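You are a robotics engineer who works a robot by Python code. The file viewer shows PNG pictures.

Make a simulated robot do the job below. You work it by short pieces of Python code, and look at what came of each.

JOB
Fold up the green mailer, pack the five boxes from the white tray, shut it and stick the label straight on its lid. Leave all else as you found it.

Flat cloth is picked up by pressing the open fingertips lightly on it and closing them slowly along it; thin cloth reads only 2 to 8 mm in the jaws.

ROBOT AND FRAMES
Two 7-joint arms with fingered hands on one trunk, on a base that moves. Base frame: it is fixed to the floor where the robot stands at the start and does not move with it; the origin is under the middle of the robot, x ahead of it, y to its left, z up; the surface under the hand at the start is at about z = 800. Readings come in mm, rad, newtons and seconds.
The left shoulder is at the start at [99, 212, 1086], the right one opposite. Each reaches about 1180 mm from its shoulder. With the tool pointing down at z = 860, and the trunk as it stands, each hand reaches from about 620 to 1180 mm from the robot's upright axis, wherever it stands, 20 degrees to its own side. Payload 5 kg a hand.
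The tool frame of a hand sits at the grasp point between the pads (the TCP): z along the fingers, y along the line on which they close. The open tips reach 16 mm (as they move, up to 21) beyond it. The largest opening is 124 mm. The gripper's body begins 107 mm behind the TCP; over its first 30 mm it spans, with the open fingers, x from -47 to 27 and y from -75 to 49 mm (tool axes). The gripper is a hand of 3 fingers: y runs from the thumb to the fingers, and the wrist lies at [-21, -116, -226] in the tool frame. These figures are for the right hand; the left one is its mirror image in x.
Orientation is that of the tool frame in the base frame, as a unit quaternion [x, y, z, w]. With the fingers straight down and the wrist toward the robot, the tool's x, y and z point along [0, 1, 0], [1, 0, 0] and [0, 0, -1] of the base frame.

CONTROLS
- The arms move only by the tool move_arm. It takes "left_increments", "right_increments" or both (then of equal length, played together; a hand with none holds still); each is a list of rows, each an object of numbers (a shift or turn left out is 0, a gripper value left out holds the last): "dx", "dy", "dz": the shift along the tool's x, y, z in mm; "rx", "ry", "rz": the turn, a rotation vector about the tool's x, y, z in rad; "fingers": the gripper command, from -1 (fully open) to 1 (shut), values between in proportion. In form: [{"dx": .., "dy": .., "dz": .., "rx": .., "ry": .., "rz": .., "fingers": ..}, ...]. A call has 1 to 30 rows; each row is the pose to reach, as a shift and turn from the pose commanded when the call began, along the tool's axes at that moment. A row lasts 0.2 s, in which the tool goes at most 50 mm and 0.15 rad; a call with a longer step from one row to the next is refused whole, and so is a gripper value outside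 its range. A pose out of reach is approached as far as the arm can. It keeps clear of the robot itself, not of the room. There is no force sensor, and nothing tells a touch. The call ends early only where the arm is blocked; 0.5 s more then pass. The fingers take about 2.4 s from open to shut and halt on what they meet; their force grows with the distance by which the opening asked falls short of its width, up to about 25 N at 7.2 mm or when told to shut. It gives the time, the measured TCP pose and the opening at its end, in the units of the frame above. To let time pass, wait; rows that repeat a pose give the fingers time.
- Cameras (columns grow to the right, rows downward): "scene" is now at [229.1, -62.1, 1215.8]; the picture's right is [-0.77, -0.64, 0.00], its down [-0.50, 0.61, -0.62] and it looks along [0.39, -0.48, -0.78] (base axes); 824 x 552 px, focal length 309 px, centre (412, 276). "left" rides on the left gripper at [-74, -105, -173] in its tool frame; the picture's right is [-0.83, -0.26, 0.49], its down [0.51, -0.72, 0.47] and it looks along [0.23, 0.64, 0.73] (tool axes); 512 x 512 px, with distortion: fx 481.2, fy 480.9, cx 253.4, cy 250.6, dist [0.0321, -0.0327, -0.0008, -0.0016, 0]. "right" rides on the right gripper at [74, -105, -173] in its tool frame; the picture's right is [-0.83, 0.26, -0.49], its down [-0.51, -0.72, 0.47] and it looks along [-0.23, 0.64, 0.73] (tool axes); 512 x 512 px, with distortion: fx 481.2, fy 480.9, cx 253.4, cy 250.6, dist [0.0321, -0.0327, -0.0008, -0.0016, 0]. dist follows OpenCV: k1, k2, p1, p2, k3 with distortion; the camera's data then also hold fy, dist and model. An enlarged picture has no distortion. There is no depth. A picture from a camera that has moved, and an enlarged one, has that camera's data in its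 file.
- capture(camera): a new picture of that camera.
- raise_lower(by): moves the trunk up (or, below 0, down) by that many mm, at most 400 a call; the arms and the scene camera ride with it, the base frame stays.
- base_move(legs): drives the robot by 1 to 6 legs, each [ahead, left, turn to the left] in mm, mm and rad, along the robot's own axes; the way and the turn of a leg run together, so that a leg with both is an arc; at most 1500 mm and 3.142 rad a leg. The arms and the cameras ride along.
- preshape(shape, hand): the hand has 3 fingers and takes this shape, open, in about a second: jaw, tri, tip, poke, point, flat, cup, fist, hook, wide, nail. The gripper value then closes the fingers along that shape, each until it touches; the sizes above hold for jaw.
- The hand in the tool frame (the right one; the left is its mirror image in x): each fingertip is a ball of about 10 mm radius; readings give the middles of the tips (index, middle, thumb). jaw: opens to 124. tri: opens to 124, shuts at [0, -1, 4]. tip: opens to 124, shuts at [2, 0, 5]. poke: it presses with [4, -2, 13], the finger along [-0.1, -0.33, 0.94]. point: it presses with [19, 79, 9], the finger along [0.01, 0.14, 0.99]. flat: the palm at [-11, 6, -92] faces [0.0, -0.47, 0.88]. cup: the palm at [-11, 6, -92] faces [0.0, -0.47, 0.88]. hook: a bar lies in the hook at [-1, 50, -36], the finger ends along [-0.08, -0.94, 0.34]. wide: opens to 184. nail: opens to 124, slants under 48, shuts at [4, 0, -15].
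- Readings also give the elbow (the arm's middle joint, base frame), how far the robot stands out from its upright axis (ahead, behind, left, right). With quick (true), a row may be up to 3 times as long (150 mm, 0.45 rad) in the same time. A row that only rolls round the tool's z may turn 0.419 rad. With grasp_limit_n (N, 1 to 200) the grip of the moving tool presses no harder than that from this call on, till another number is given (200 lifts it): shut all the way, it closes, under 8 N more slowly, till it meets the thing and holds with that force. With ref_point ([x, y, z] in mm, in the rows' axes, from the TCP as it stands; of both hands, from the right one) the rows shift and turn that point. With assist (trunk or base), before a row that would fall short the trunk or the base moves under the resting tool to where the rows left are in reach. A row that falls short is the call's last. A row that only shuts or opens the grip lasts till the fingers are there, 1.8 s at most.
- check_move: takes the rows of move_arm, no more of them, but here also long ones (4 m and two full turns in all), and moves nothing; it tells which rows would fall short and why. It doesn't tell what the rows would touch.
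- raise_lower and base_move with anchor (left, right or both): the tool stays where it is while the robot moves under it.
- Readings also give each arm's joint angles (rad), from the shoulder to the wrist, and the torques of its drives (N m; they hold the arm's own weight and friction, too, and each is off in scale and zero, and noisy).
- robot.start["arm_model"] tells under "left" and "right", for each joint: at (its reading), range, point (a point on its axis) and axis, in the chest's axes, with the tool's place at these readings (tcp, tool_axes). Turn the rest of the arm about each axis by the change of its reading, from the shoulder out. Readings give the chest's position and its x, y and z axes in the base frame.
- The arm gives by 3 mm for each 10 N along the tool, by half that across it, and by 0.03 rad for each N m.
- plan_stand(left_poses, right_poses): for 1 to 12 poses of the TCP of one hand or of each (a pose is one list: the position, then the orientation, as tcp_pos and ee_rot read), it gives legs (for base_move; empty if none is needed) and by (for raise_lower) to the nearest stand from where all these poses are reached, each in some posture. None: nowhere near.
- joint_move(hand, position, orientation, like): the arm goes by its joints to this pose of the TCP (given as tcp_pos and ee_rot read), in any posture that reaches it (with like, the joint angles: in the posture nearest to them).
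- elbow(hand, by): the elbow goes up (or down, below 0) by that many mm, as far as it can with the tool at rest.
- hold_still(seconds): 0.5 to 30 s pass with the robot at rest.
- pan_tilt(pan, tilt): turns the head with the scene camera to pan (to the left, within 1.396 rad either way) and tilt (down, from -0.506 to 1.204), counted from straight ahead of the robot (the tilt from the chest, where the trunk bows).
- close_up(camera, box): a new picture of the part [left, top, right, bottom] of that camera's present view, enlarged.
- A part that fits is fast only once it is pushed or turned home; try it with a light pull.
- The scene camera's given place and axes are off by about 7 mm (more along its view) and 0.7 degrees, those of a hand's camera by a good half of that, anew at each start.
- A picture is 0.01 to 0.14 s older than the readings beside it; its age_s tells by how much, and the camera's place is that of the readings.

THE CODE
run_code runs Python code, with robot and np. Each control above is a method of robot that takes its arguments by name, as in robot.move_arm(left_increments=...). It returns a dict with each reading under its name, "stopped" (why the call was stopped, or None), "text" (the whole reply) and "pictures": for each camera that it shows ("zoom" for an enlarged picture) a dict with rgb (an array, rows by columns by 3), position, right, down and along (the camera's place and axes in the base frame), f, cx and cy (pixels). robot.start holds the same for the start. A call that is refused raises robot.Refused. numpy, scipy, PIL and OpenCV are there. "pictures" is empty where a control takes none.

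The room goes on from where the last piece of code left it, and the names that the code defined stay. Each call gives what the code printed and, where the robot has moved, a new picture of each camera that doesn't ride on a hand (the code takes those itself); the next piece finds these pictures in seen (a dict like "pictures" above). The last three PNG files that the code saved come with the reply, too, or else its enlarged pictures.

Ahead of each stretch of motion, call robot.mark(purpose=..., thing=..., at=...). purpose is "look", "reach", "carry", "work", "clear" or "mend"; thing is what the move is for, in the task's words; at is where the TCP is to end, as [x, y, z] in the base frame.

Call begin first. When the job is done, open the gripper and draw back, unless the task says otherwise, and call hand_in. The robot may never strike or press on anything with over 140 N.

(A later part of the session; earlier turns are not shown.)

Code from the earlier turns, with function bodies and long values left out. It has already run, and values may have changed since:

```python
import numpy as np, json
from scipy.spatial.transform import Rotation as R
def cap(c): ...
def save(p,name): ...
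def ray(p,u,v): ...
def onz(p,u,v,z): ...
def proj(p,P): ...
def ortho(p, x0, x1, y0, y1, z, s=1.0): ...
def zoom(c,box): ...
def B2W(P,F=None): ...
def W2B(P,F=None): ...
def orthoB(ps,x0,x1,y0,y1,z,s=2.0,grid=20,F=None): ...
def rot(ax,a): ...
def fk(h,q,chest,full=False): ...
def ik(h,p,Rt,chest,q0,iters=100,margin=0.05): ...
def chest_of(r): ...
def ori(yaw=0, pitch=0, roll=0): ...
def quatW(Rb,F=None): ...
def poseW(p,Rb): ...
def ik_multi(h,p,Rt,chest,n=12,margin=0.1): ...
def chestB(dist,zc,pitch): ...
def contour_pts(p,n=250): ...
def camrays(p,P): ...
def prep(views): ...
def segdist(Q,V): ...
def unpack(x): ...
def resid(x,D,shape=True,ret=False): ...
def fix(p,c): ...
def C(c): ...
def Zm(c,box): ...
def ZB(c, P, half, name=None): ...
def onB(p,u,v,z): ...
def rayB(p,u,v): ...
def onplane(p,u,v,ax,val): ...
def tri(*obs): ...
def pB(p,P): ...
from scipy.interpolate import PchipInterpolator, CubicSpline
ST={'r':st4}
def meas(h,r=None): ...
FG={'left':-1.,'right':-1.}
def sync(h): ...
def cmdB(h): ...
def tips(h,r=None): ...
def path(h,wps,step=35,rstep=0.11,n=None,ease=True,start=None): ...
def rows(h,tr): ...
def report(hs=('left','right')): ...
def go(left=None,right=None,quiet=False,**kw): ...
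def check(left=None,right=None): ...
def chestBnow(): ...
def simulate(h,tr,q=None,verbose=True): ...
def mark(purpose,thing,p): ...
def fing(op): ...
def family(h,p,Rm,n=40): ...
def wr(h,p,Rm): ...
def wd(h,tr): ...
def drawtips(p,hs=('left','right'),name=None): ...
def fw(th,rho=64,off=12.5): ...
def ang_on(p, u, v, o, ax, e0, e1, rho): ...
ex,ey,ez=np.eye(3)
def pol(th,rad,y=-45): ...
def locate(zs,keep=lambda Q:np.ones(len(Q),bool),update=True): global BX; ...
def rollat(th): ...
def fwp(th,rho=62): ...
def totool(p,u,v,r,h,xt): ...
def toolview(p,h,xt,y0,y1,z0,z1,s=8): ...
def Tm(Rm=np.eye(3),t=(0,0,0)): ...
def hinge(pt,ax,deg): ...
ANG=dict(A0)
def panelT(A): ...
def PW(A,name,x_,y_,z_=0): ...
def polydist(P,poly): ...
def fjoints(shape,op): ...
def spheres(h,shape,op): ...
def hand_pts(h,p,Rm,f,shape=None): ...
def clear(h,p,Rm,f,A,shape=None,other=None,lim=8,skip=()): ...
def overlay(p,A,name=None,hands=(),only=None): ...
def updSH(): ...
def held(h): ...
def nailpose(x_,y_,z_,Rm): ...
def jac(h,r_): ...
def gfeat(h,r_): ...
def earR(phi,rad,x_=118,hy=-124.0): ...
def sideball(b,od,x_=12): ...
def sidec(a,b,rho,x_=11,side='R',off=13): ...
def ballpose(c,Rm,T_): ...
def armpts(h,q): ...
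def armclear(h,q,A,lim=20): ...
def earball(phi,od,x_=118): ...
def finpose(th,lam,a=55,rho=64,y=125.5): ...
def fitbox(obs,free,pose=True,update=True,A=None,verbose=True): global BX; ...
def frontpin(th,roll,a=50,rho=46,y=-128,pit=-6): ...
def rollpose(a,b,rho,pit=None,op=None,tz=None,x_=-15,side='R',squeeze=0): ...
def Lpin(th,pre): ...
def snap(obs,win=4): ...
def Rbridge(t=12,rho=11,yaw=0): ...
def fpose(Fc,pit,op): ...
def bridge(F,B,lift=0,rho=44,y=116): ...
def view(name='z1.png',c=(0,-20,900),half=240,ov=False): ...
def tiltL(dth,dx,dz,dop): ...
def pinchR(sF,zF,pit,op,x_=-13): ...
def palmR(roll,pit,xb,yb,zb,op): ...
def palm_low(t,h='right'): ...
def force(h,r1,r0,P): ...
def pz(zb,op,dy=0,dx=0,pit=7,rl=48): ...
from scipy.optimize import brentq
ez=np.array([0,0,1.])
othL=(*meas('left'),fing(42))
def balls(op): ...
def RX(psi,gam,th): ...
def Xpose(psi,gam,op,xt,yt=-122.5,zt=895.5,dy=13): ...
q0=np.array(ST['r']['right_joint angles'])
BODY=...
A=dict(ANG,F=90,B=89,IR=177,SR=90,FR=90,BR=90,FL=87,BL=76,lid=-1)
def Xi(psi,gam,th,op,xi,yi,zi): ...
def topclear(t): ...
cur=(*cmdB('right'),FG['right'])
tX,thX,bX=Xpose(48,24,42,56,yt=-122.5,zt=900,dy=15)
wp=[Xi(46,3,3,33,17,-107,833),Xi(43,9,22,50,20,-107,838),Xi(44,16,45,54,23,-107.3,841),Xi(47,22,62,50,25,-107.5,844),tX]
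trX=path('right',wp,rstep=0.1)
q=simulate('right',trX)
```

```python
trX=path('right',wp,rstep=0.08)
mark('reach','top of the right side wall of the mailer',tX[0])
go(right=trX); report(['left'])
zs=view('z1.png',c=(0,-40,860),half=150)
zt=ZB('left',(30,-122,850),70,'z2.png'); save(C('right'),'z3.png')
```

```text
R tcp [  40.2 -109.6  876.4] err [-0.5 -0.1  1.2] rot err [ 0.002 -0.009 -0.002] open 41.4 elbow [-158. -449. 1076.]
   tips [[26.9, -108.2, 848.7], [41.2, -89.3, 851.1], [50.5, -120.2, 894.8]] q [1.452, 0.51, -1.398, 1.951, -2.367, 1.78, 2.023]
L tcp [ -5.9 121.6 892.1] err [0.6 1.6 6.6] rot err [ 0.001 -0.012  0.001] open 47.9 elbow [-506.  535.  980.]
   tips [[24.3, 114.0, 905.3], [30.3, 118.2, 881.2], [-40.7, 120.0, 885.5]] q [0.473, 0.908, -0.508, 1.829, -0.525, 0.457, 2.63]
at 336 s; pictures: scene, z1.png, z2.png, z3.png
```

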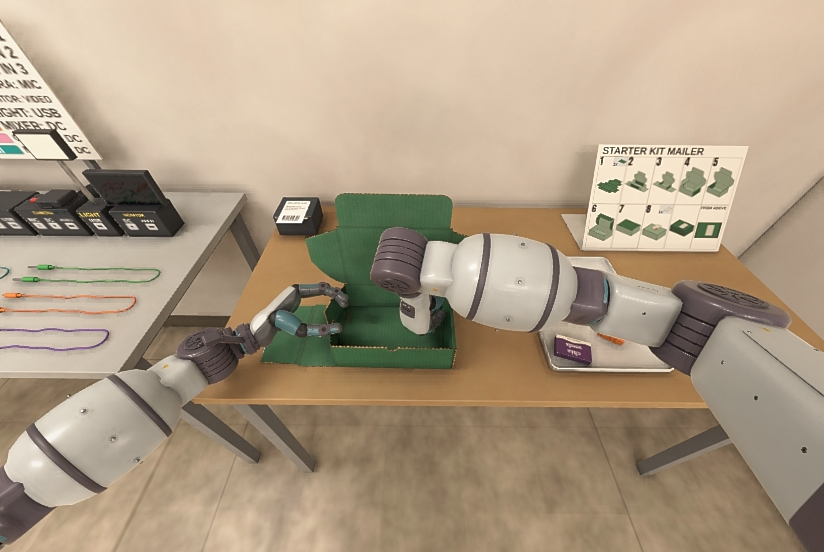

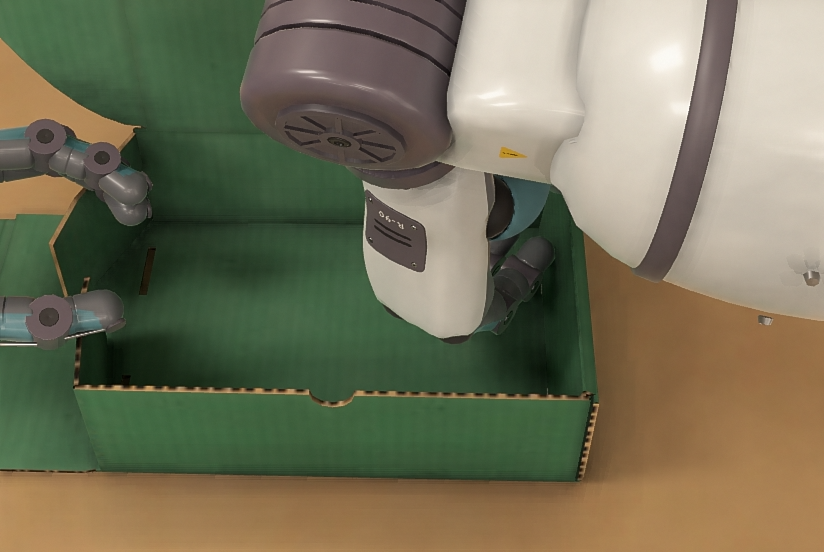

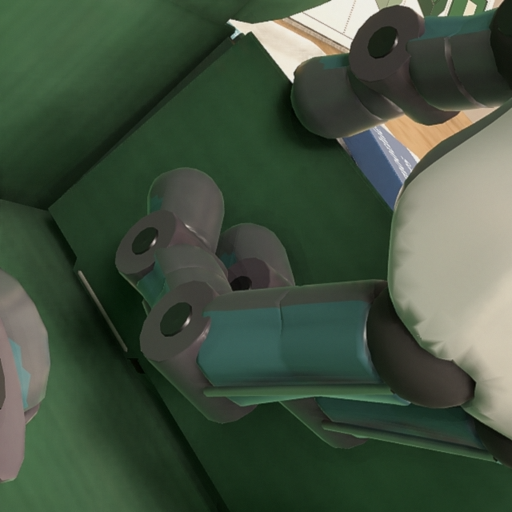

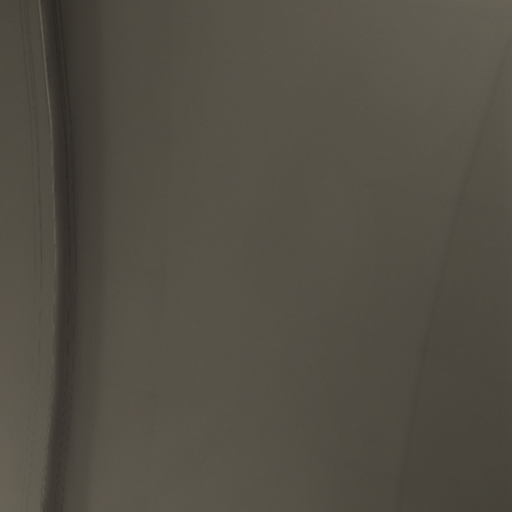

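```python
zs=ZB('scene',(-60,-122,860),45,'z1.png'); zt=ZB('left',(65,-122,885),30,'z2.png'); zb=ZB('left',(45,-122,804),28,'z3.png')
print(pB(zs,np.array([(-85.3,-128.5,882),(-84.5,-125,881),(-81.5,-123,885),(-85.3,-128.5,801),(-35,-120.5,804)])).round(0))
print(pB(zt,np.vstack([tips('right')[2],[81.5,-123,885],[84.5,-125.5,882.5]])).round(0))
print(pB(zb,np.array([(62,-120,802.5),(26,-120,802.5)])).round(0))
```

```text
[[491. 359.]
 [467. 357.]
 [456. 326.]
 [439. 605.]
 [377. 334.]]
[[396. 301.]
 [186. 159.]
 [166. 159.]]
[[165. 141.]
 [336. 430.]]
at 336 s; pictures: z1.png, z2.png, z3.png
```

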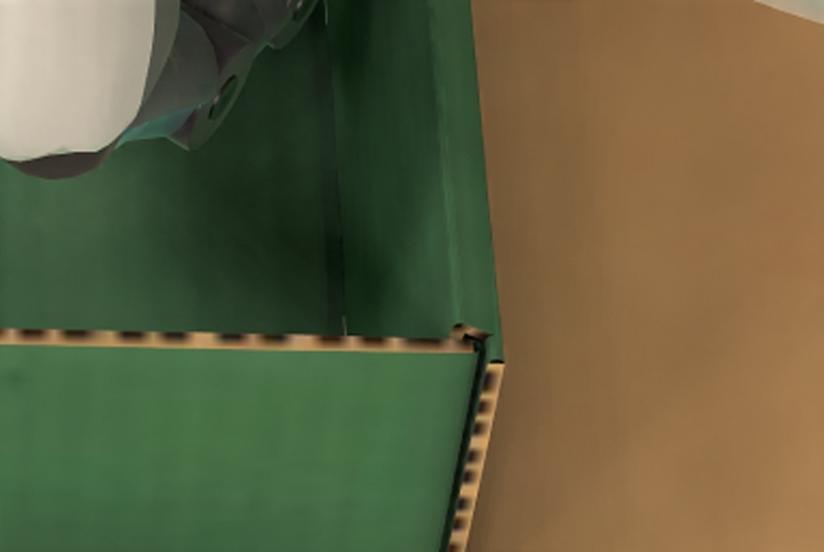

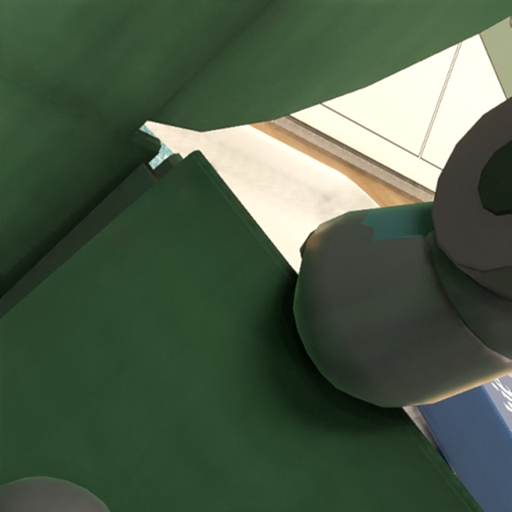

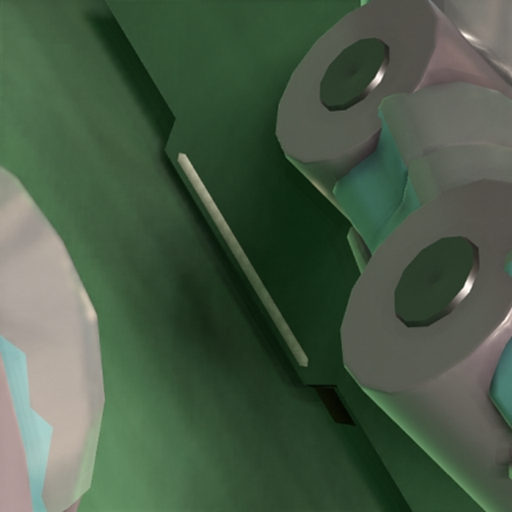

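```python
r0=ST['r']
def xz(dy,dz,dx=0,op=42): return (tX[0]+[dx,dy,dz],tX[1],fing(op))
mark('work','right inner wall of the mailer into its slots',xz(-3.5,-5)[0])
go(right=[xz(-2,2),xz(-3.5,1),xz(-3.7,-4),xz(-3.7,-9),xz(-3.7,-12)])
print(force('right',ST['r'],r0,tips('right')[2]))
zt=ZB('left',(65,-122,885),30,'z2.png'); zb=ZB('left',(45,-122,804),28,'z3.png')
```

```text
R tcp [  39.5 -111.2  866.8] err [-1.1  2.   3.6] rot err [-0.004 -0.012 -0.006] open 42.1 elbow [-155. -455. 1090.]
   tips [[26.1, -110.2, 840.4], [41.9, -91.8, 841.5], [56.4, -125.6, 893.9]] q [1.492, 0.52, -1.464, 1.948, -2.344, 1.735, 2.058]
(array([ 1.5,  0.8, -9.3]), array([ 0.2, -0.2, -0. , -0.1, -0. , -0. ,  0.1]))
at 338 s; pictures: scene, z2.png, z3.png
```

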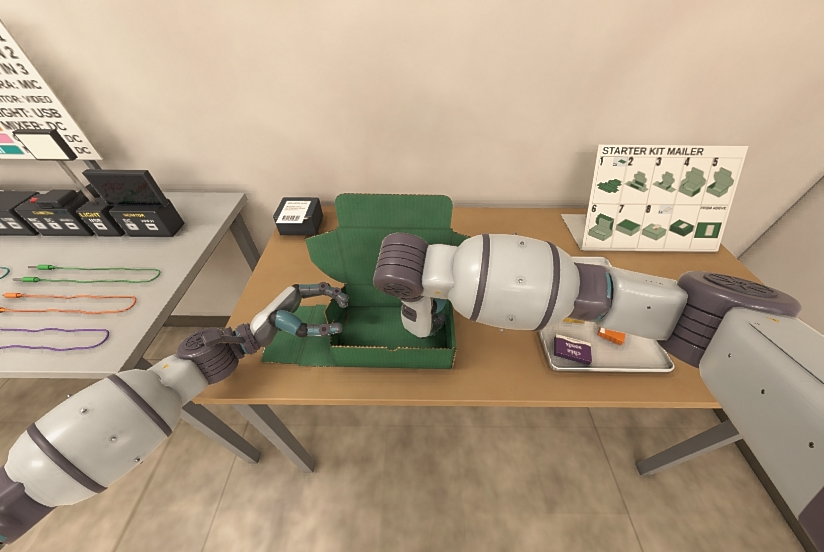

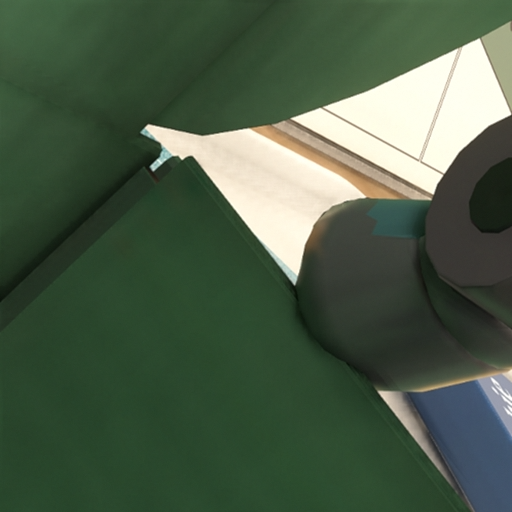

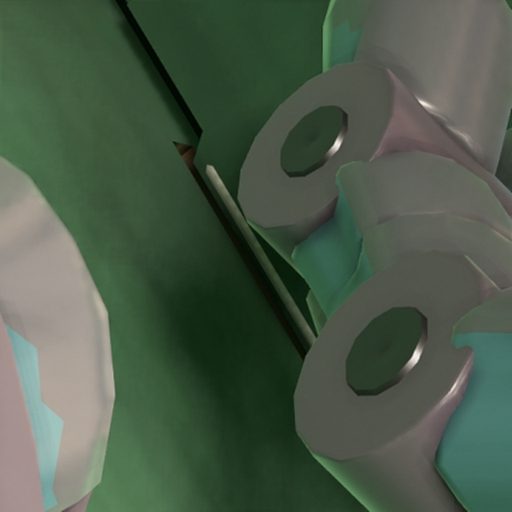

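```python
go(right=[xz(-3.7,-16,0,41),xz(-3.7,-20,0,39),xz(-3.7,-23,0,37)])
print(force('right',ST['r'],r0,tips('right')[2]))
zt=ZB('left',(65,-122,885),30,'z2.png'); zb=ZB('left',(45,-122,804),28,'z3.png'); ZB('scene',(-60,-122,860),45,'z1.png');
```

```text
R tcp [  38.6 -110.6  863.1] err [-2.1  2.6 10.9] rot err [-0.    -0.024 -0.006] open 39.9 elbow [-155. -452. 1084.]
   tips [[27.9, -111.3, 843.8], [42.2, -92.2, 846.1], [54.8, -128.2, 893.2]] q [1.485, 0.518, -1.471, 1.943, -2.367, 1.728, 2.063]
(array([  1.8,  -0. , -24.6]), array([ 0.2, -0.6,  0.3, -0.4, -0.1, -0.1,  0.2]))
at 339 s; pictures: scene, z2.png, z3.png, z1.png
```

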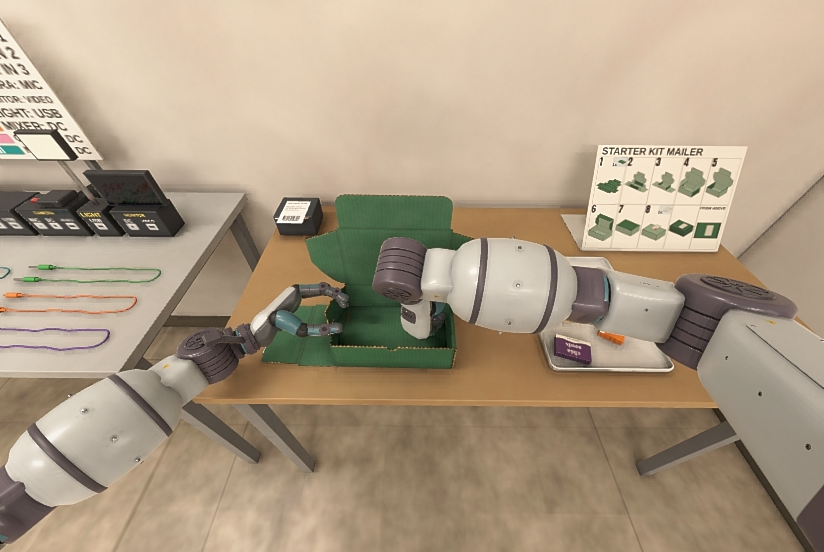

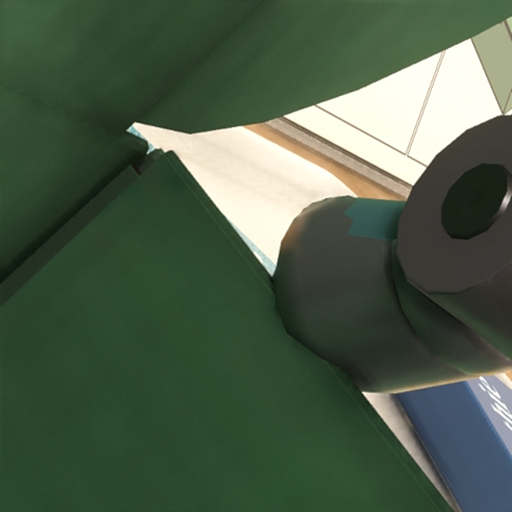

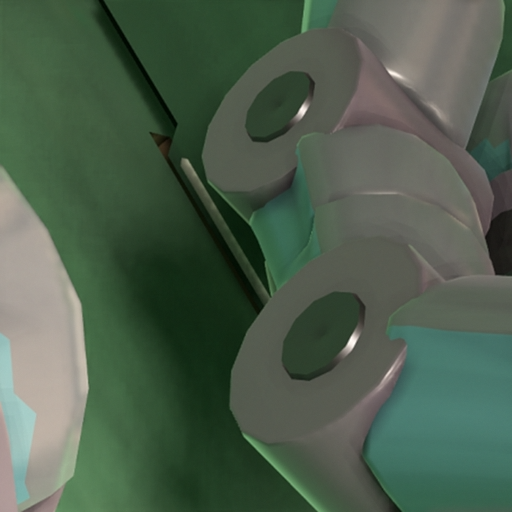

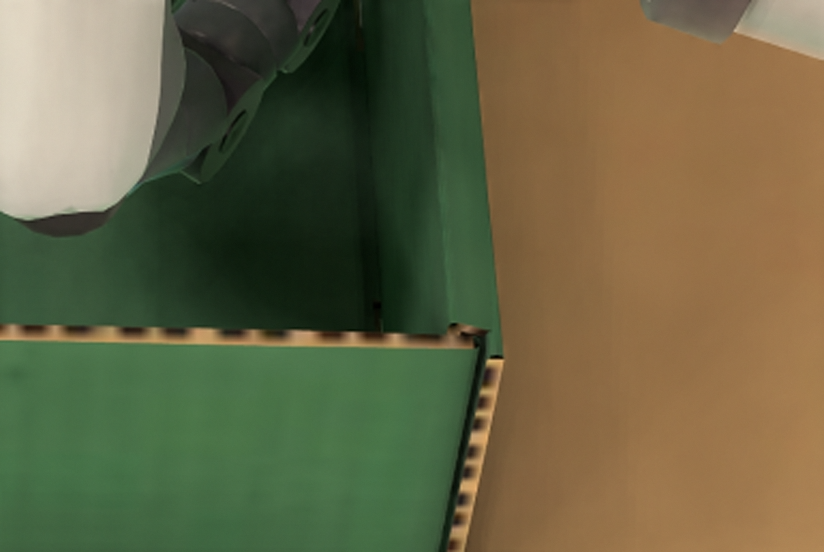

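```python
bI=tX[0]+tX[1]@balls(42)[0]
def xz2(dth,dy,dz,op=42):
    Q=rot(ex,-np.radians(dth)); return (bI+Q@(tX[0]-bI)+[0,dy,dz],Q@tX[1],fing(op))
go(right=[xz2(0,-3.7,-14,40),xz2(1,-3.5,-6,42),xz2(5.5,-3,-5,42),xz2(6,-3,-11,42),xz2(6,-3,-17,41),xz2(6,-3,-22,39),xz2(6,-3,-26,37)])
print(force('right',ST['r'],r0,tips('right')[2]))
zt=ZB('left',(65,-122,885),30,'z2.png'); zb=ZB('left',(45,-122,804),28,'z3.png'); ZB('scene',(-60,-122,860),45,'z1.png');
```

```text
R tcp [  37.4 -106.5  855. ] err [-3.3  3.   5.7] rot err [-0.015 -0.019 -0.003] open 45.1 elbow [-133. -426. 1106.]
   tips [[24.2, -107.8, 827.8], [38.9, -89.9, 827.3], [57.1, -115.4, 886.6]] q [1.552, 0.457, -1.585, 1.89, -2.346, 1.775, 2.094]
(array([  3.1,  -3.8, -12.8]), array([-1. ,  0.9,  0.4,  0.4, -0. , -0. , -0. ]))
at 341 s; pictures: scene, z2.png, z3.png, z1.png
```

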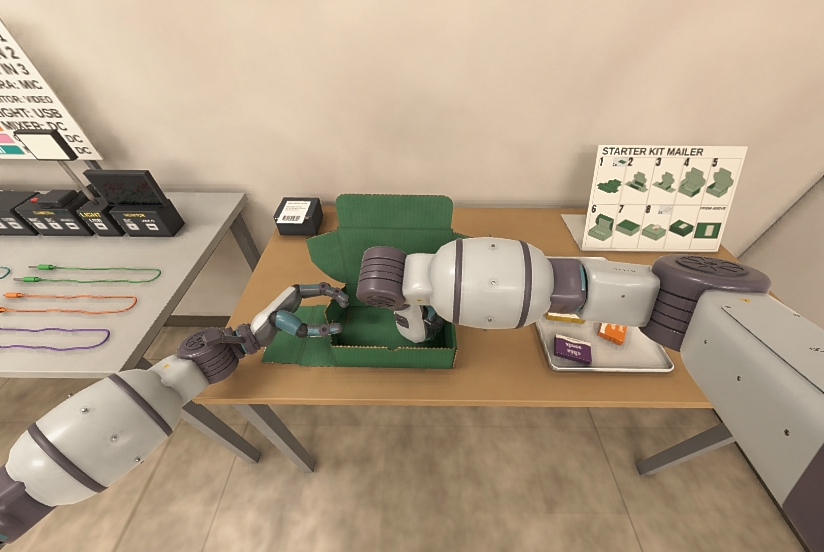

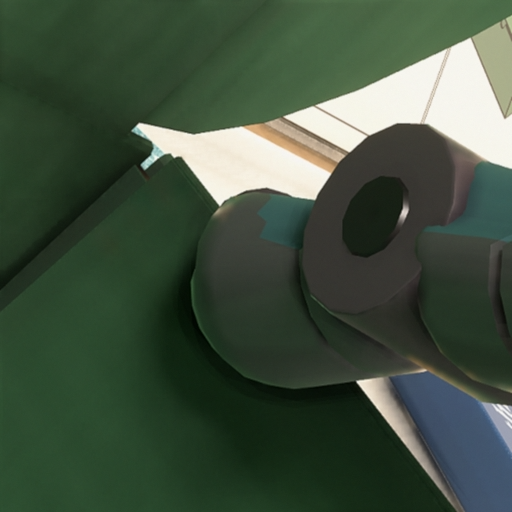

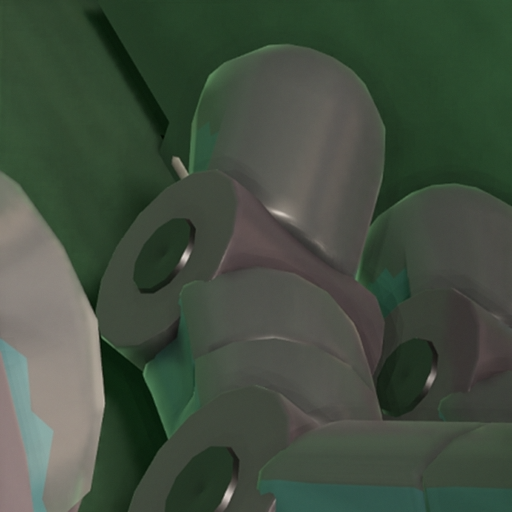

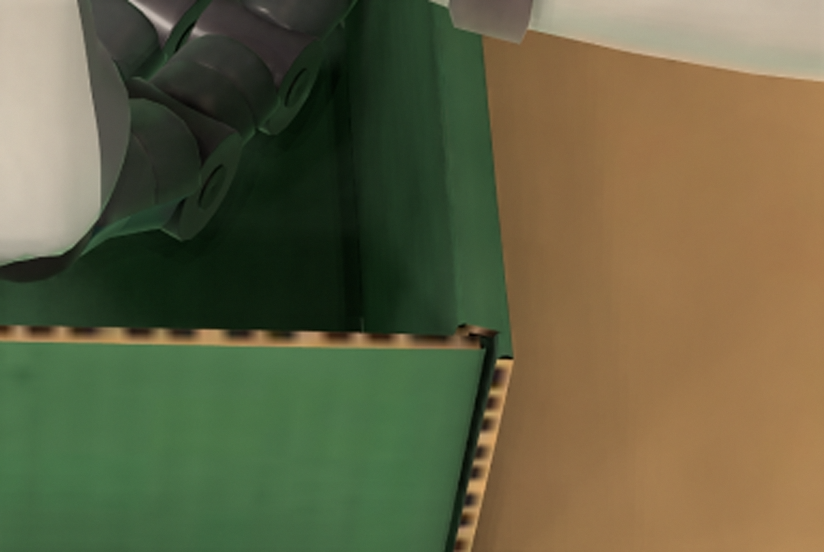

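```python
go(right=[xz2(6,-3,-14,42),xz2(5,-3,-3,44),xz2(3,-4.2,0,44),xz2(2.7,-4.2,-6,43),xz2(2.7,-4.2,-12,42),xz2(2.7,-4.2,-18,40),xz2(2.7,-4.2,-23,37)])
print(force('right',ST['r'],r0,tips('right')[2]))
zt=ZB('left',(65,-122,885),30,'z2.png'); zb=ZB('left',(45,-122,804),28,'z3.png'); ZB('scene',(-60,-122,860),45,'z1.png');
```

```text
R tcp [  37.5 -107.8  859. ] err [-3.1  4.5  6.7] rot err [-0.013 -0.014  0.002] open 43.8 elbow [-138. -440. 1105.]
   tips [[26.0, -108.7, 834.7], [38.8, -89.5, 832.4], [56.5, -118.7, 889.9]] q [1.548, 0.49, -1.564, 1.918, -2.332, 1.73, 2.091]
(array([  4.4,  -5.3, -13.7]), array([-0.3,  0.6,  0.3,  0.2,  0. ,  0. , -0. ]))
at 343 s; pictures: scene, z2.png, z3.png, z1.png
```

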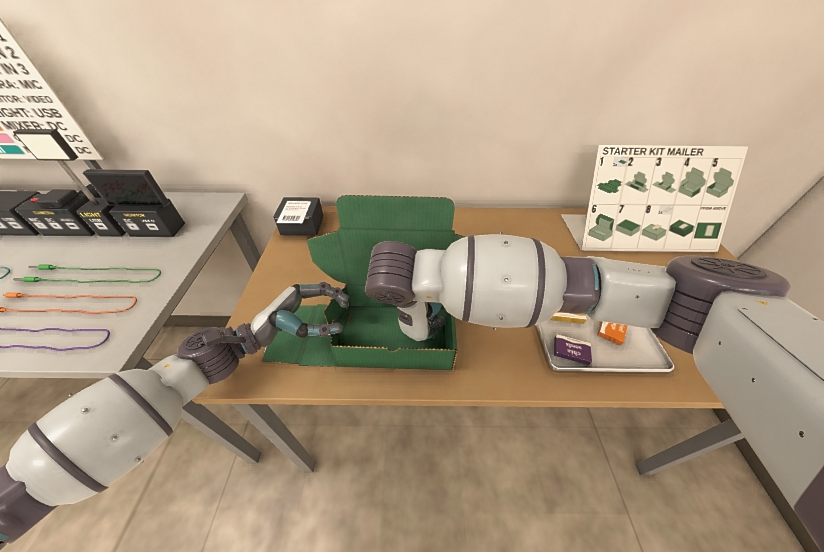

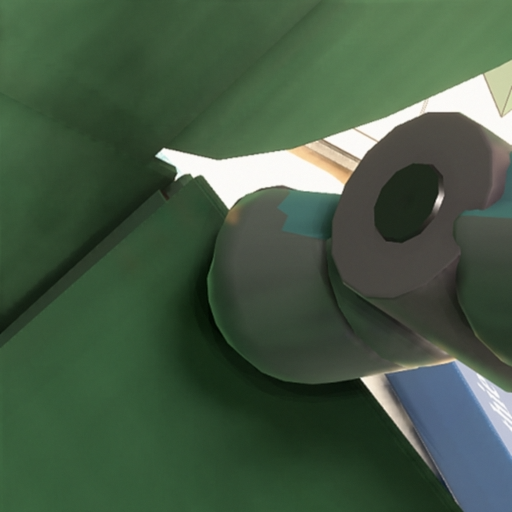

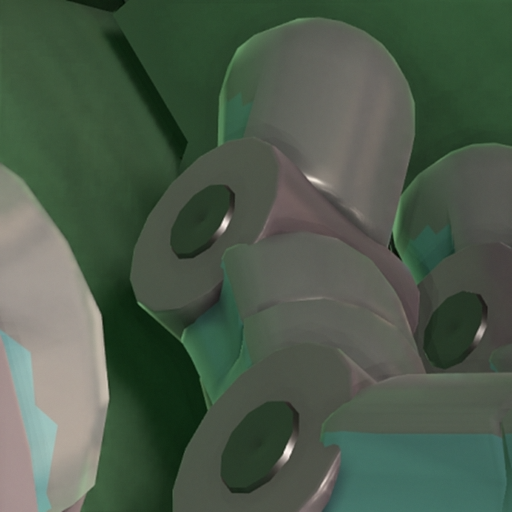

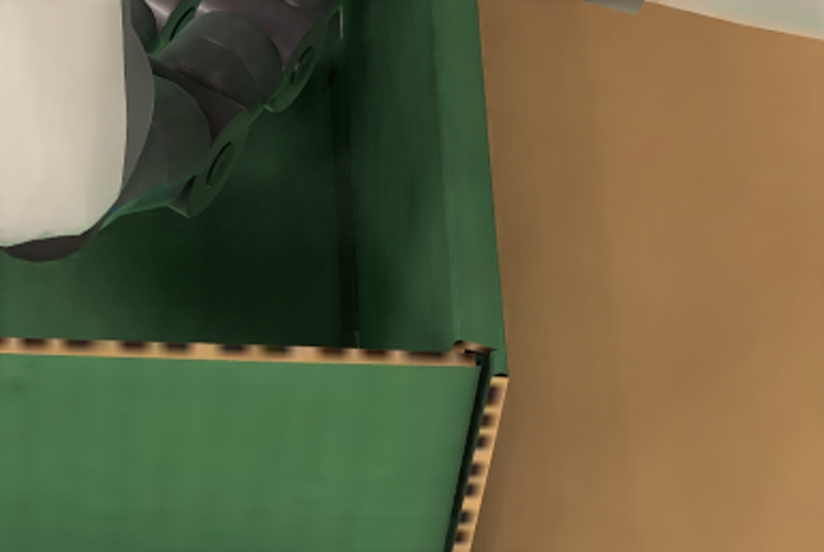

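```python
p=C('left'); 
zc=ZB('left',(83,-127,881),11,'z2.png')
print(zc['f'],W2B(zc['position']))
for P in [(85.3,-128.5,882),(85.3,-128.5,883.5),(81.5,-122.4,884.3),(81.5,-123.5,880.5),(81.5,-126.5,880.5),(84.5,-125.5,882.5)]:
    print(P,pB(zc,np.array([P])).round(0))
ZB('scene',(84,125,880),25,'z1.png');
```

```text
7535.0 [-113.05415057  282.09773654  970.4306146 ]
(85.3, -128.5, 882) [[274. 233.]]
(85.3, -128.5, 883.5) [[293. 216.]]
(81.5, -122.4, 884.3) [[295. 233.]]
(81.5, -123.5, 880.5) [[255. 279.]]
(81.5, -126.5, 880.5) [[277. 290.]]
(84.5, -125.5, 882.5) [[266. 226.]]
at 343 s; pictures: z2.png, z1.png
```

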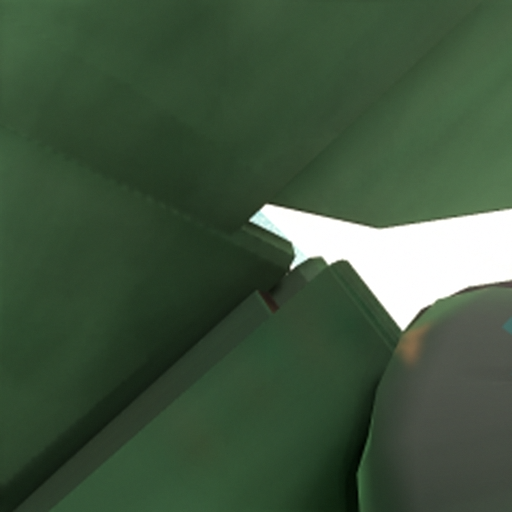

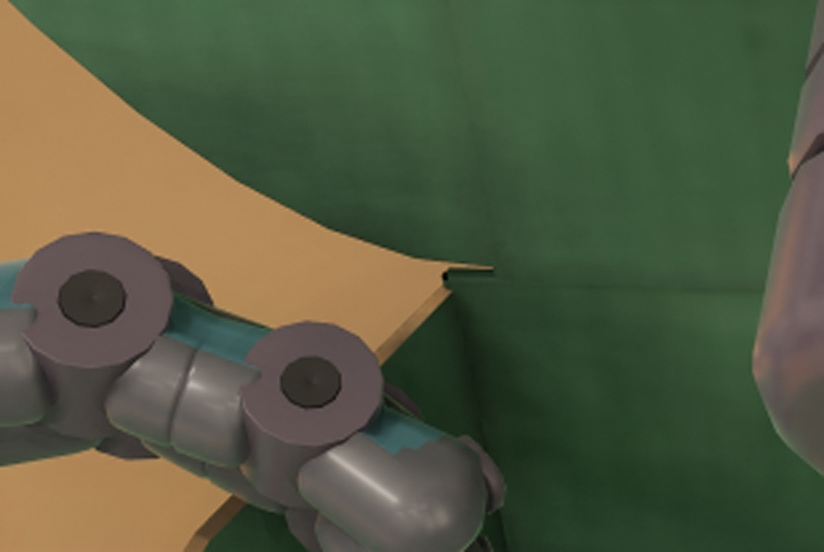

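```python
go(right=[xz2(2.7,-4.2,-13,42),xz2(2.5,-4,-1,45),xz2(1.1,-5.5,2,45),xz2(1.1,-6,-3,44),xz2(1.1,-6,-10,42)])
print(force('right',ST['r'],r0,tips('right')[2]))
zt=ZB('left',(65,-122,885),30,'z2.png'); zb=ZB('left',(45,-122,804),28,'z3.png'); ZB('scene',(-60,-122,860),45,'z1.png');
```

```text
R tcp [  39.8 -113.5  867.6] err [-0.8  1.5  2.4] rot err [-0.001 -0.007  0.003] open 42.9 elbow [-140. -451. 1111.]
   tips [[26.3, -112.7, 839.1], [41.3, -92.7, 839.2], [56.1, -126.7, 894.2]] q [1.548, 0.518, -1.531, 1.943, -2.313, 1.716, 2.084]
(array([ 2.5, -0.7, -4.5]), array([-0. , -0.3, -0.2,  0. , -0.1, -0. ,  0.1]))
at 344 s; pictures: scene, z2.png, z3.png, z1.png
```

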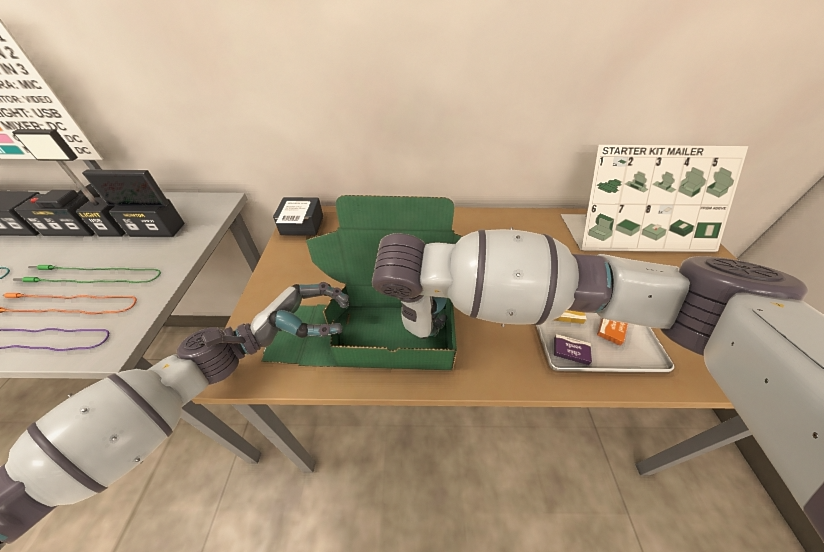

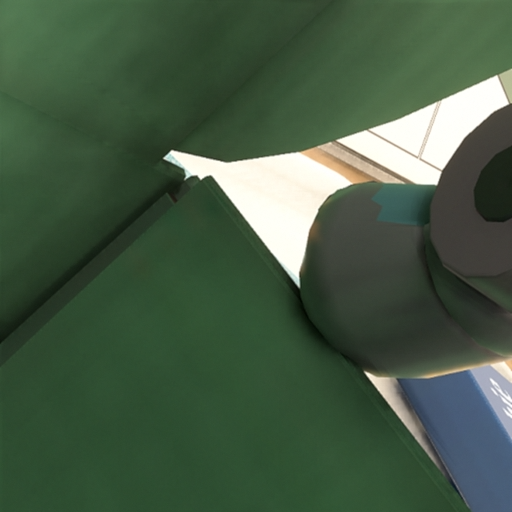

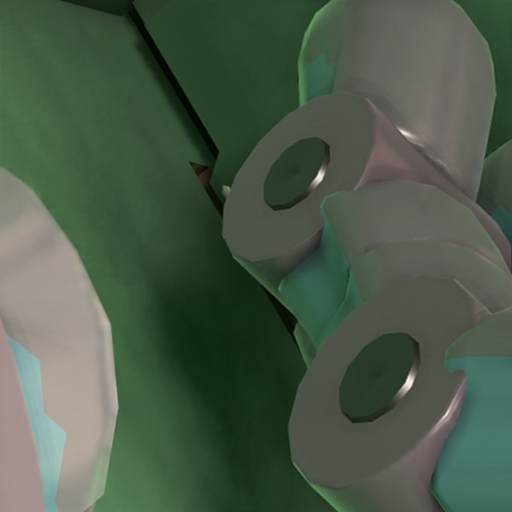

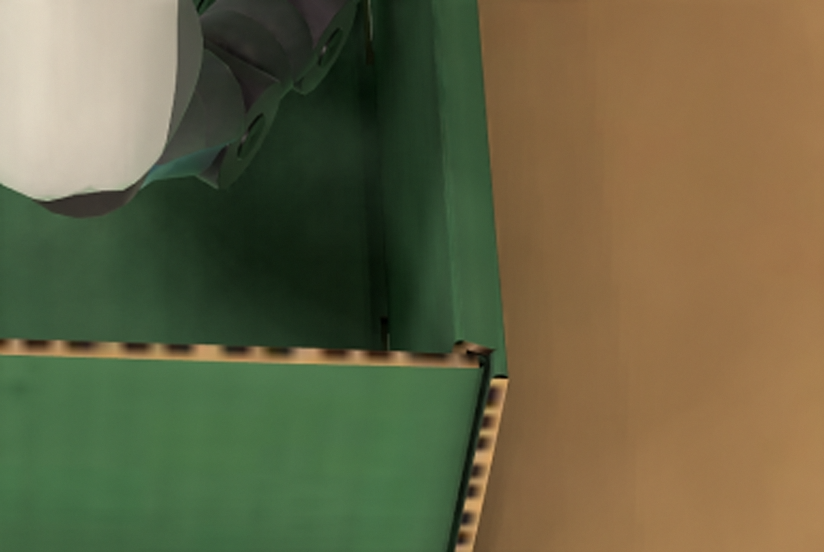

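```python
go(right=[xz2(0.6,-5.5,-15,41),xz2(0.2,-5.1,-20,39),xz2(0,-5,-24,37),xz2(0,-5,-26,36)])
print(force('right',ST['r'],r0,tips('right')[2]))
zt=ZB('left',(65,-122,885),30,'z2.png'); zb=ZB('left',(45,-122,804),28,'z3.png'); ZB('scene',(-60,-122,860),45,'z1.png');
```

```text
R tcp [  38.3 -111.3  859.9] err [-2.4  3.3 10.7] rot err [-0.006 -0.03  -0.005] open 39.1 elbow [-147. -454. 1102.]
   tips [[28.1, -111.8, 842.2], [40.6, -92.6, 841.6], [55.8, -128.3, 891.6]] q [1.531, 0.52, -1.534, 1.943, -2.344, 1.695, 2.094]
(array([  2.7,  -0.8, -28.1]), array([-0.5,  0.9,  0.6,  0.1, -0.1, -0.2,  0.2]))
at 345 s; pictures: scene, z2.png, z3.png, z1.png
```

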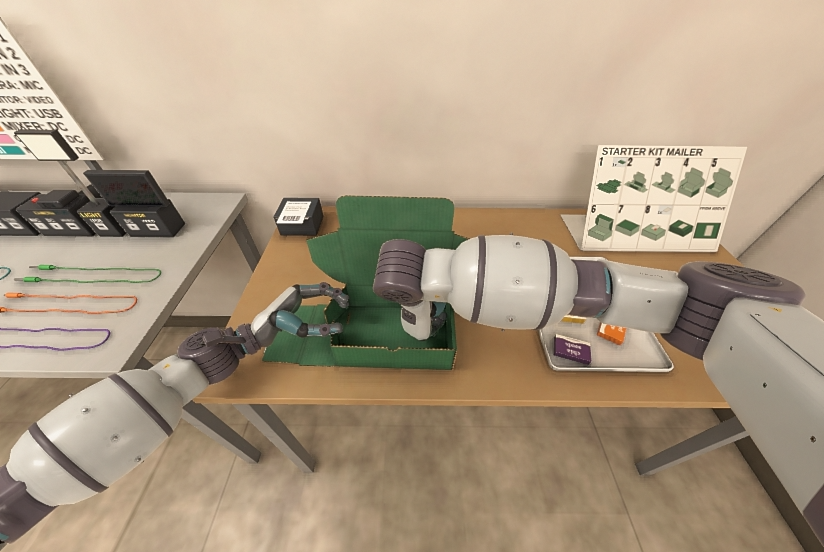

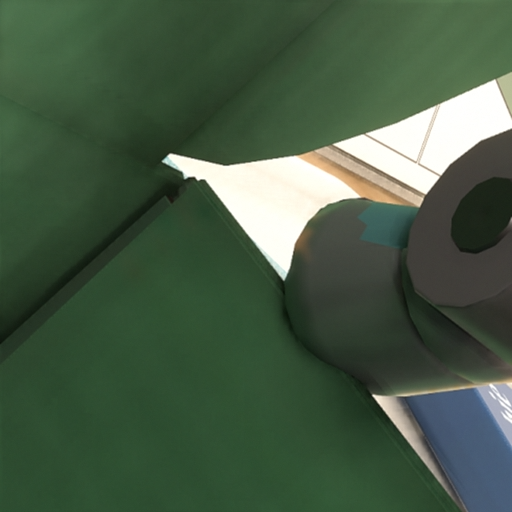

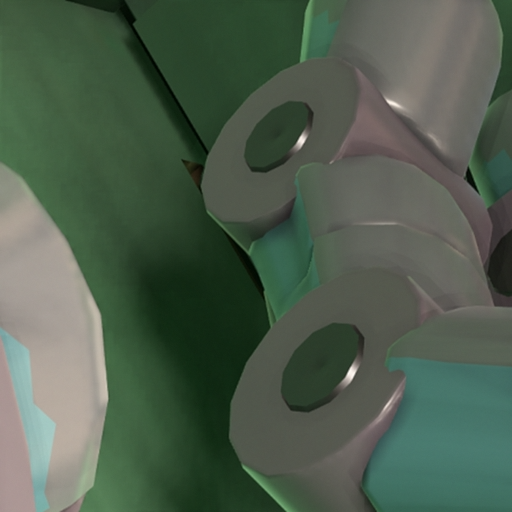

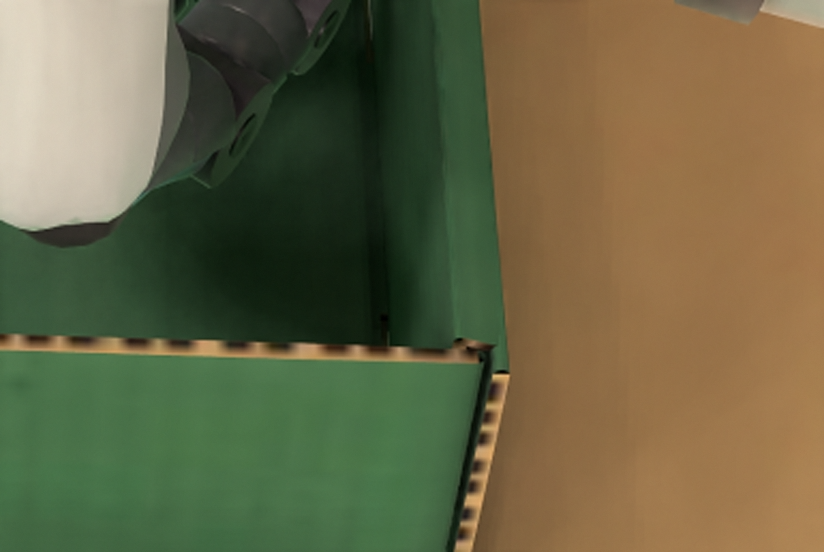

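```python
bT=tX[0]+tX[1]@balls(42)[2]
def xz3(dth,dy,dz,op=42):
    Q=rot(ex,-np.radians(dth)); return (bT+Q@(tX[0]-bT)+[0,dy,dz],Q@tX[1],fing(op))
go(right=[xz3(-1.2,-5,-26,36),xz3(-2.4,-4.7,-27,36),xz3(-3.6,-4.4,-28,36)])
print(force('right',ST['r'],r0,tips('right')[2]))
zt=ZB('left',(65,-122,885),30,'z2.png'); zb=ZB('left',(45,-122,804),28,'z3.png'); ZB('scene',(-60,-122,860),45,'z1.png');
```

```text
R tcp [  38.9 -111.9  861.3] err [-1.7  0.5 13.2] rot err [-0.012 -0.031 -0.011] open 40.9 elbow [-152. -463. 1106.]
   tips [[28.8, -112.8, 845.5], [42.2, -91.8, 843.8], [56.9, -129.9, 892.8]] q [1.527, 0.546, -1.522, 1.958, -2.337, 1.644, 2.105]
(array([  3.3,   3.6, -29.7]), array([-0.8, -1. , -0.4,  0.1, -0.2,  0. ,  0.1]))
at 346 s; pictures: scene, z2.png, z3.png, z1.png
```

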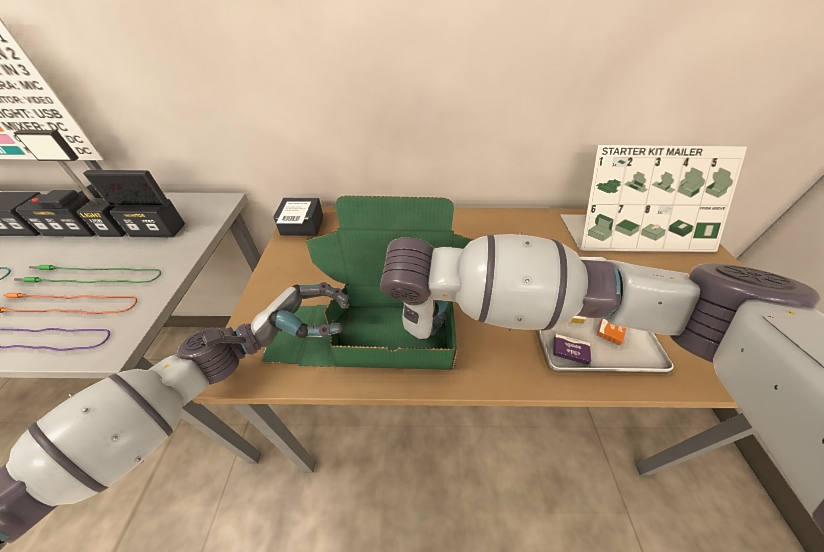

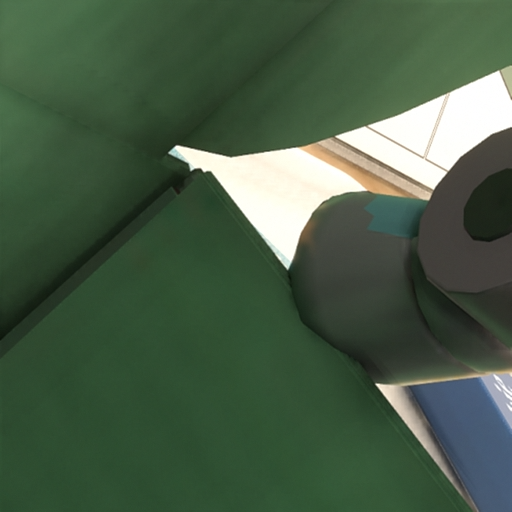

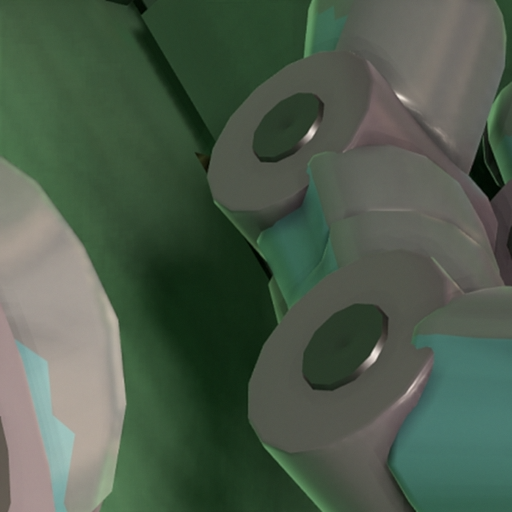

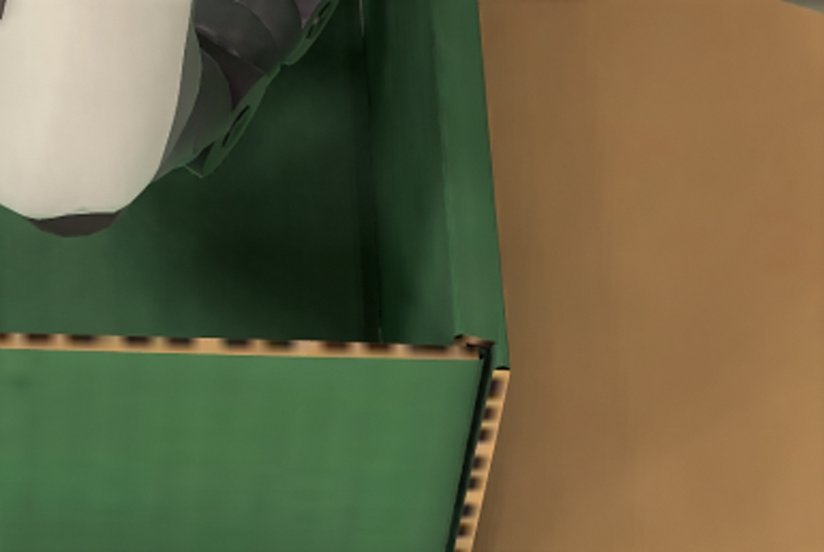

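```python
def twoball(T,I,lam,h='right'):
    # tool pose with thumb ball at T and index ball at I; lam = tilt of tool x from level (deg)
    T=np.array(T,float); I=np.array(I,float); Dd=np.linalg.norm(T-I)
    op=brentq(lambda o:np.linalg.norm(balls(o)[0]-balls(o)[2])-Dd,0,124); b=balls(op)*([1,1,1] if h=='right' else [-1,1,1])
    u=(b[0]-b[2])/Dd; U=(I-T)/Dd
    def mk(a):
        v=np.cross(u,[0,0,1.]); v/=np.linalg.norm(v); V=np.cross(U,[0,0,-1.]); V/=np.linalg.norm(V)
        return rot(U,a)@np.array([U,V,np.cross(U,V)]).T@np.array([u,v,np.cross(u,v)])
    a=brentq(lambda a:np.degrees(np.arcsin(mk(a)[2,0]))-lam,-1.2,1.2); Rm=mk(a)
    return (T-Rm@b[2],Rm,fing(op))
print(np.degrees(np.arcsin(cmdB('right')[1][2,0])),cmdB('right')[1].round(2))
A=dict(ANG,F=90,B=90,IR=179,SR=90,FR=90,BR=90,FL=87,BL=76,lid=-1)
othL=(*meas('left'),fing(45))
for lam in (-5,-12,-20):
  for T,I in [((64,-124,897),(-34,-110.5,845)),((60,-124,897),(-25,-110.5,847))]:
    t=twoball(T,I,lam)
    q=simulate('right',path('right',[t]))
    print(lam,T,I,round((1-t[2])*62),t[1][:,2].round(2),clear('right',*t,A,other=othL,lim=10,skip=[(n,k) for n in('t2','i2') for k in('IR','sR','SR','FR','BR')]),armclear('right',q,A,30))
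```

```text
-4.83984559331174 [[-0.61 -0.41  0.68]
 [-0.79  0.4  -0.47]
 [-0.08 -0.82 -0.57]]
right sim worst 0.0008 q [ 1.56  0.67 -1.4   1.88 -1.71  1.54  1.37] elbow [-174. -515. 1133.] wrist [  14. -114. 1129.]
-5 (64, -124, 897) (-34, -110.5, 845) 91 [ 0.46 -0.   -0.89] {'m0-F': 9, 'm1-F': 9, 'i0-FR': 7, 'i1-FR': 1, 'i0-SR': 7, 'i1-SR': 5, 'i0-sR': 2, 'i1-sR': -1, 'i0-IR': 2, 'i1-IR': -2} {}
right sim worst 0.0007 q [ 1.56  0.67 -1.4   1.9  -1.75  1.52  1.42] elbow [-175. -516. 1134.] wrist [   7. -112. 1130.]
-5 (60, -124, 897) (-25, -110.5, 847) 78 [ 0.49 -0.02 -0.87] {'i0-FR': 7, 'i1-FR': 2, 'i0-SR': 8, 'i1-SR': 6, 'i0-sR': 2, 'i1-sR': 0, 'i0-IR': 2, 'i1-IR': -1} {}
right sim worst 0.0009 q [ 1.54  0.73 -1.38  1.91 -1.67  1.43  1.25] elbow [-192. -539. 1134.] wrist [  11. -145. 1128.]
-12 (64, -124, 897) (-34, -110.5, 845) 91 [ 0.47  0.13 -0.87] {'m0-F': 8, 'm1-F': 8, 'i0-FR': 2, 'i1-FR': -4, 'i0-SR': 1, 'i1-SR': -1, 'i0-sR': -3, 'i1-sR': -8, 'i0-IR': -3, 'i1-IR': -8} {}
right sim worst 0.0008 q [ 1.54  0.73 -1.38  1.93 -1.72  1.42  1.29] elbow [-193. -541. 1135.] wrist [   2. -144. 1129.]
-12 (60, -124, 897) (-25, -110.5, 847) 78 [ 0.51  0.12 -0.85] {'m0-F': 9, 'm1-F': 9, 'i0-FR': 1, 'i1-FR': -2, 'i0-SR': 1, 'i1-SR': 1, 'i0-sR': -4, 'i1-sR': -6, 'i0-IR': -4, 'i1-IR': -6} {}
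right sim worst 0.001 q [ 1.51  0.79 -1.36  1.93 -1.6   1.32  1.09] elbow [-213. -564. 1134.] wrist [   9. -181. 1121.]
-20 (64, -124, 897) (-34, -110.5, 845) 91 [ 0.47  0.29 -0.83] {'m0-F': 7, 'm1-F': 7, 'i0-FR': -1, 'i1-FR': -10, 'i0-SR': -6, 'i1-SR': -9, 'i0-sR': -6, 'i1-sR': -12, 'i0-IR': -5, 'i1-IR': -13} {}
right sim worst 0.0009 q [ 1.51  0.8  -1.37  1.95 -1.65  1.3   1.13] elbow [-215. -567. 1136.] wrist [ 1.000e+00 -1.800e+02  1.122e+03]
-20 (60, -124, 897) (-25, -110.5, 847) 78 [ 0.51  0.27 -0.82] {'m0-F': 7, 'm1-F': 7, 'i0-FR': -4, 'i1-FR': -8, 'i0-SR': -7, 'i1-SR': -7, 'i0-sR': -9, 'i1-sR': -11, 'i0-IR': -8, 'i1-IR': -13} {}
at 346 s; pictures: none, as the robot has not moved
```

```python
keys=np.array([[56,-127.5,897,27,-112,843,-3],[57,-127.5,899,18,-112,843,0],[60,-127.5,899,-5,-112,845,5],[63,-127.5,898.5,-26,-112,846,9],[64,-127.5,897,-32,-113,846,10]],float)
ts=np.array([0,0.18,0.55,0.88,1]); fk_=PchipInterpolator(ts,keys)
ss=np.r_[0,np.cumsum([0.5]+[1]*8+[0.8,0.4])]; ss/=ss[-1]
trW=[twoball(k[:3],k[3:6],k[6]) for k in fk_(ss)]
pre=path('right',[trW[0]],n=3,ease=False)
for t in trW: print(t[0].round(0),round((1-t[2])*62),clear('right',*t,A,other=othL,lim=5,skip=[(n,k) for n in('t2','i2') for k in('IR','sR','SR','FR','BR')]))
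allr=pre+trW[1:]
print([round(float((R.from_matrix(a[1]).inv()*R.from_matrix(b[1])).magnitude()),3) for a,b in zip(allr[:-1],allr[1:])])
q=simulate('right',allr); print(armclear('right',q,A,30))
r=check(right=allr)
```

```text
[  41. -114.  872.] 42 {}
[  40. -114.  873.] 44 {}
[  37. -114.  873.] 48 {}
[  35. -114.  873.] 51 {}
[  32. -114.  874.] 56 {}
[  29. -115.  874.] 60 {}
[  26. -115.  875.] 65 {}
[  23. -115.  875.] 71 {'i1-IR': 5}
[  21. -115.  875.] 77 {'i1-IR': 4}
[  18. -115.  875.] 83 {'i1-IR': 4}
[  16. -115.  875.] 87 {'wrist-T': 5, 'i1-IR': 3}
[  15. -115.  874.] 88 {'wrist-T': 3, 'i1-IR': 3}
[0.018, 0.018, 0.037, 0.075, 0.084, 0.086, 0.079, 0.067, 0.06, 0.054, 0.044, 0.033, 0.017]
right sim worst 0.0006 q [ 1.58  0.53 -1.43  1.78 -1.76  1.75  1.6 ] elbow [-143. -459. 1129.] wrist [  31.  -52. 1120.]
{}
check 14 every row is in reach
right fingertips at the last pose, as now bent (base frame): [[416.0, -425.0, 868.0], [428.0, -404.0, 861.0], [463.0, -447.0, 891.0]]
at 346 s; pictures: scene
```

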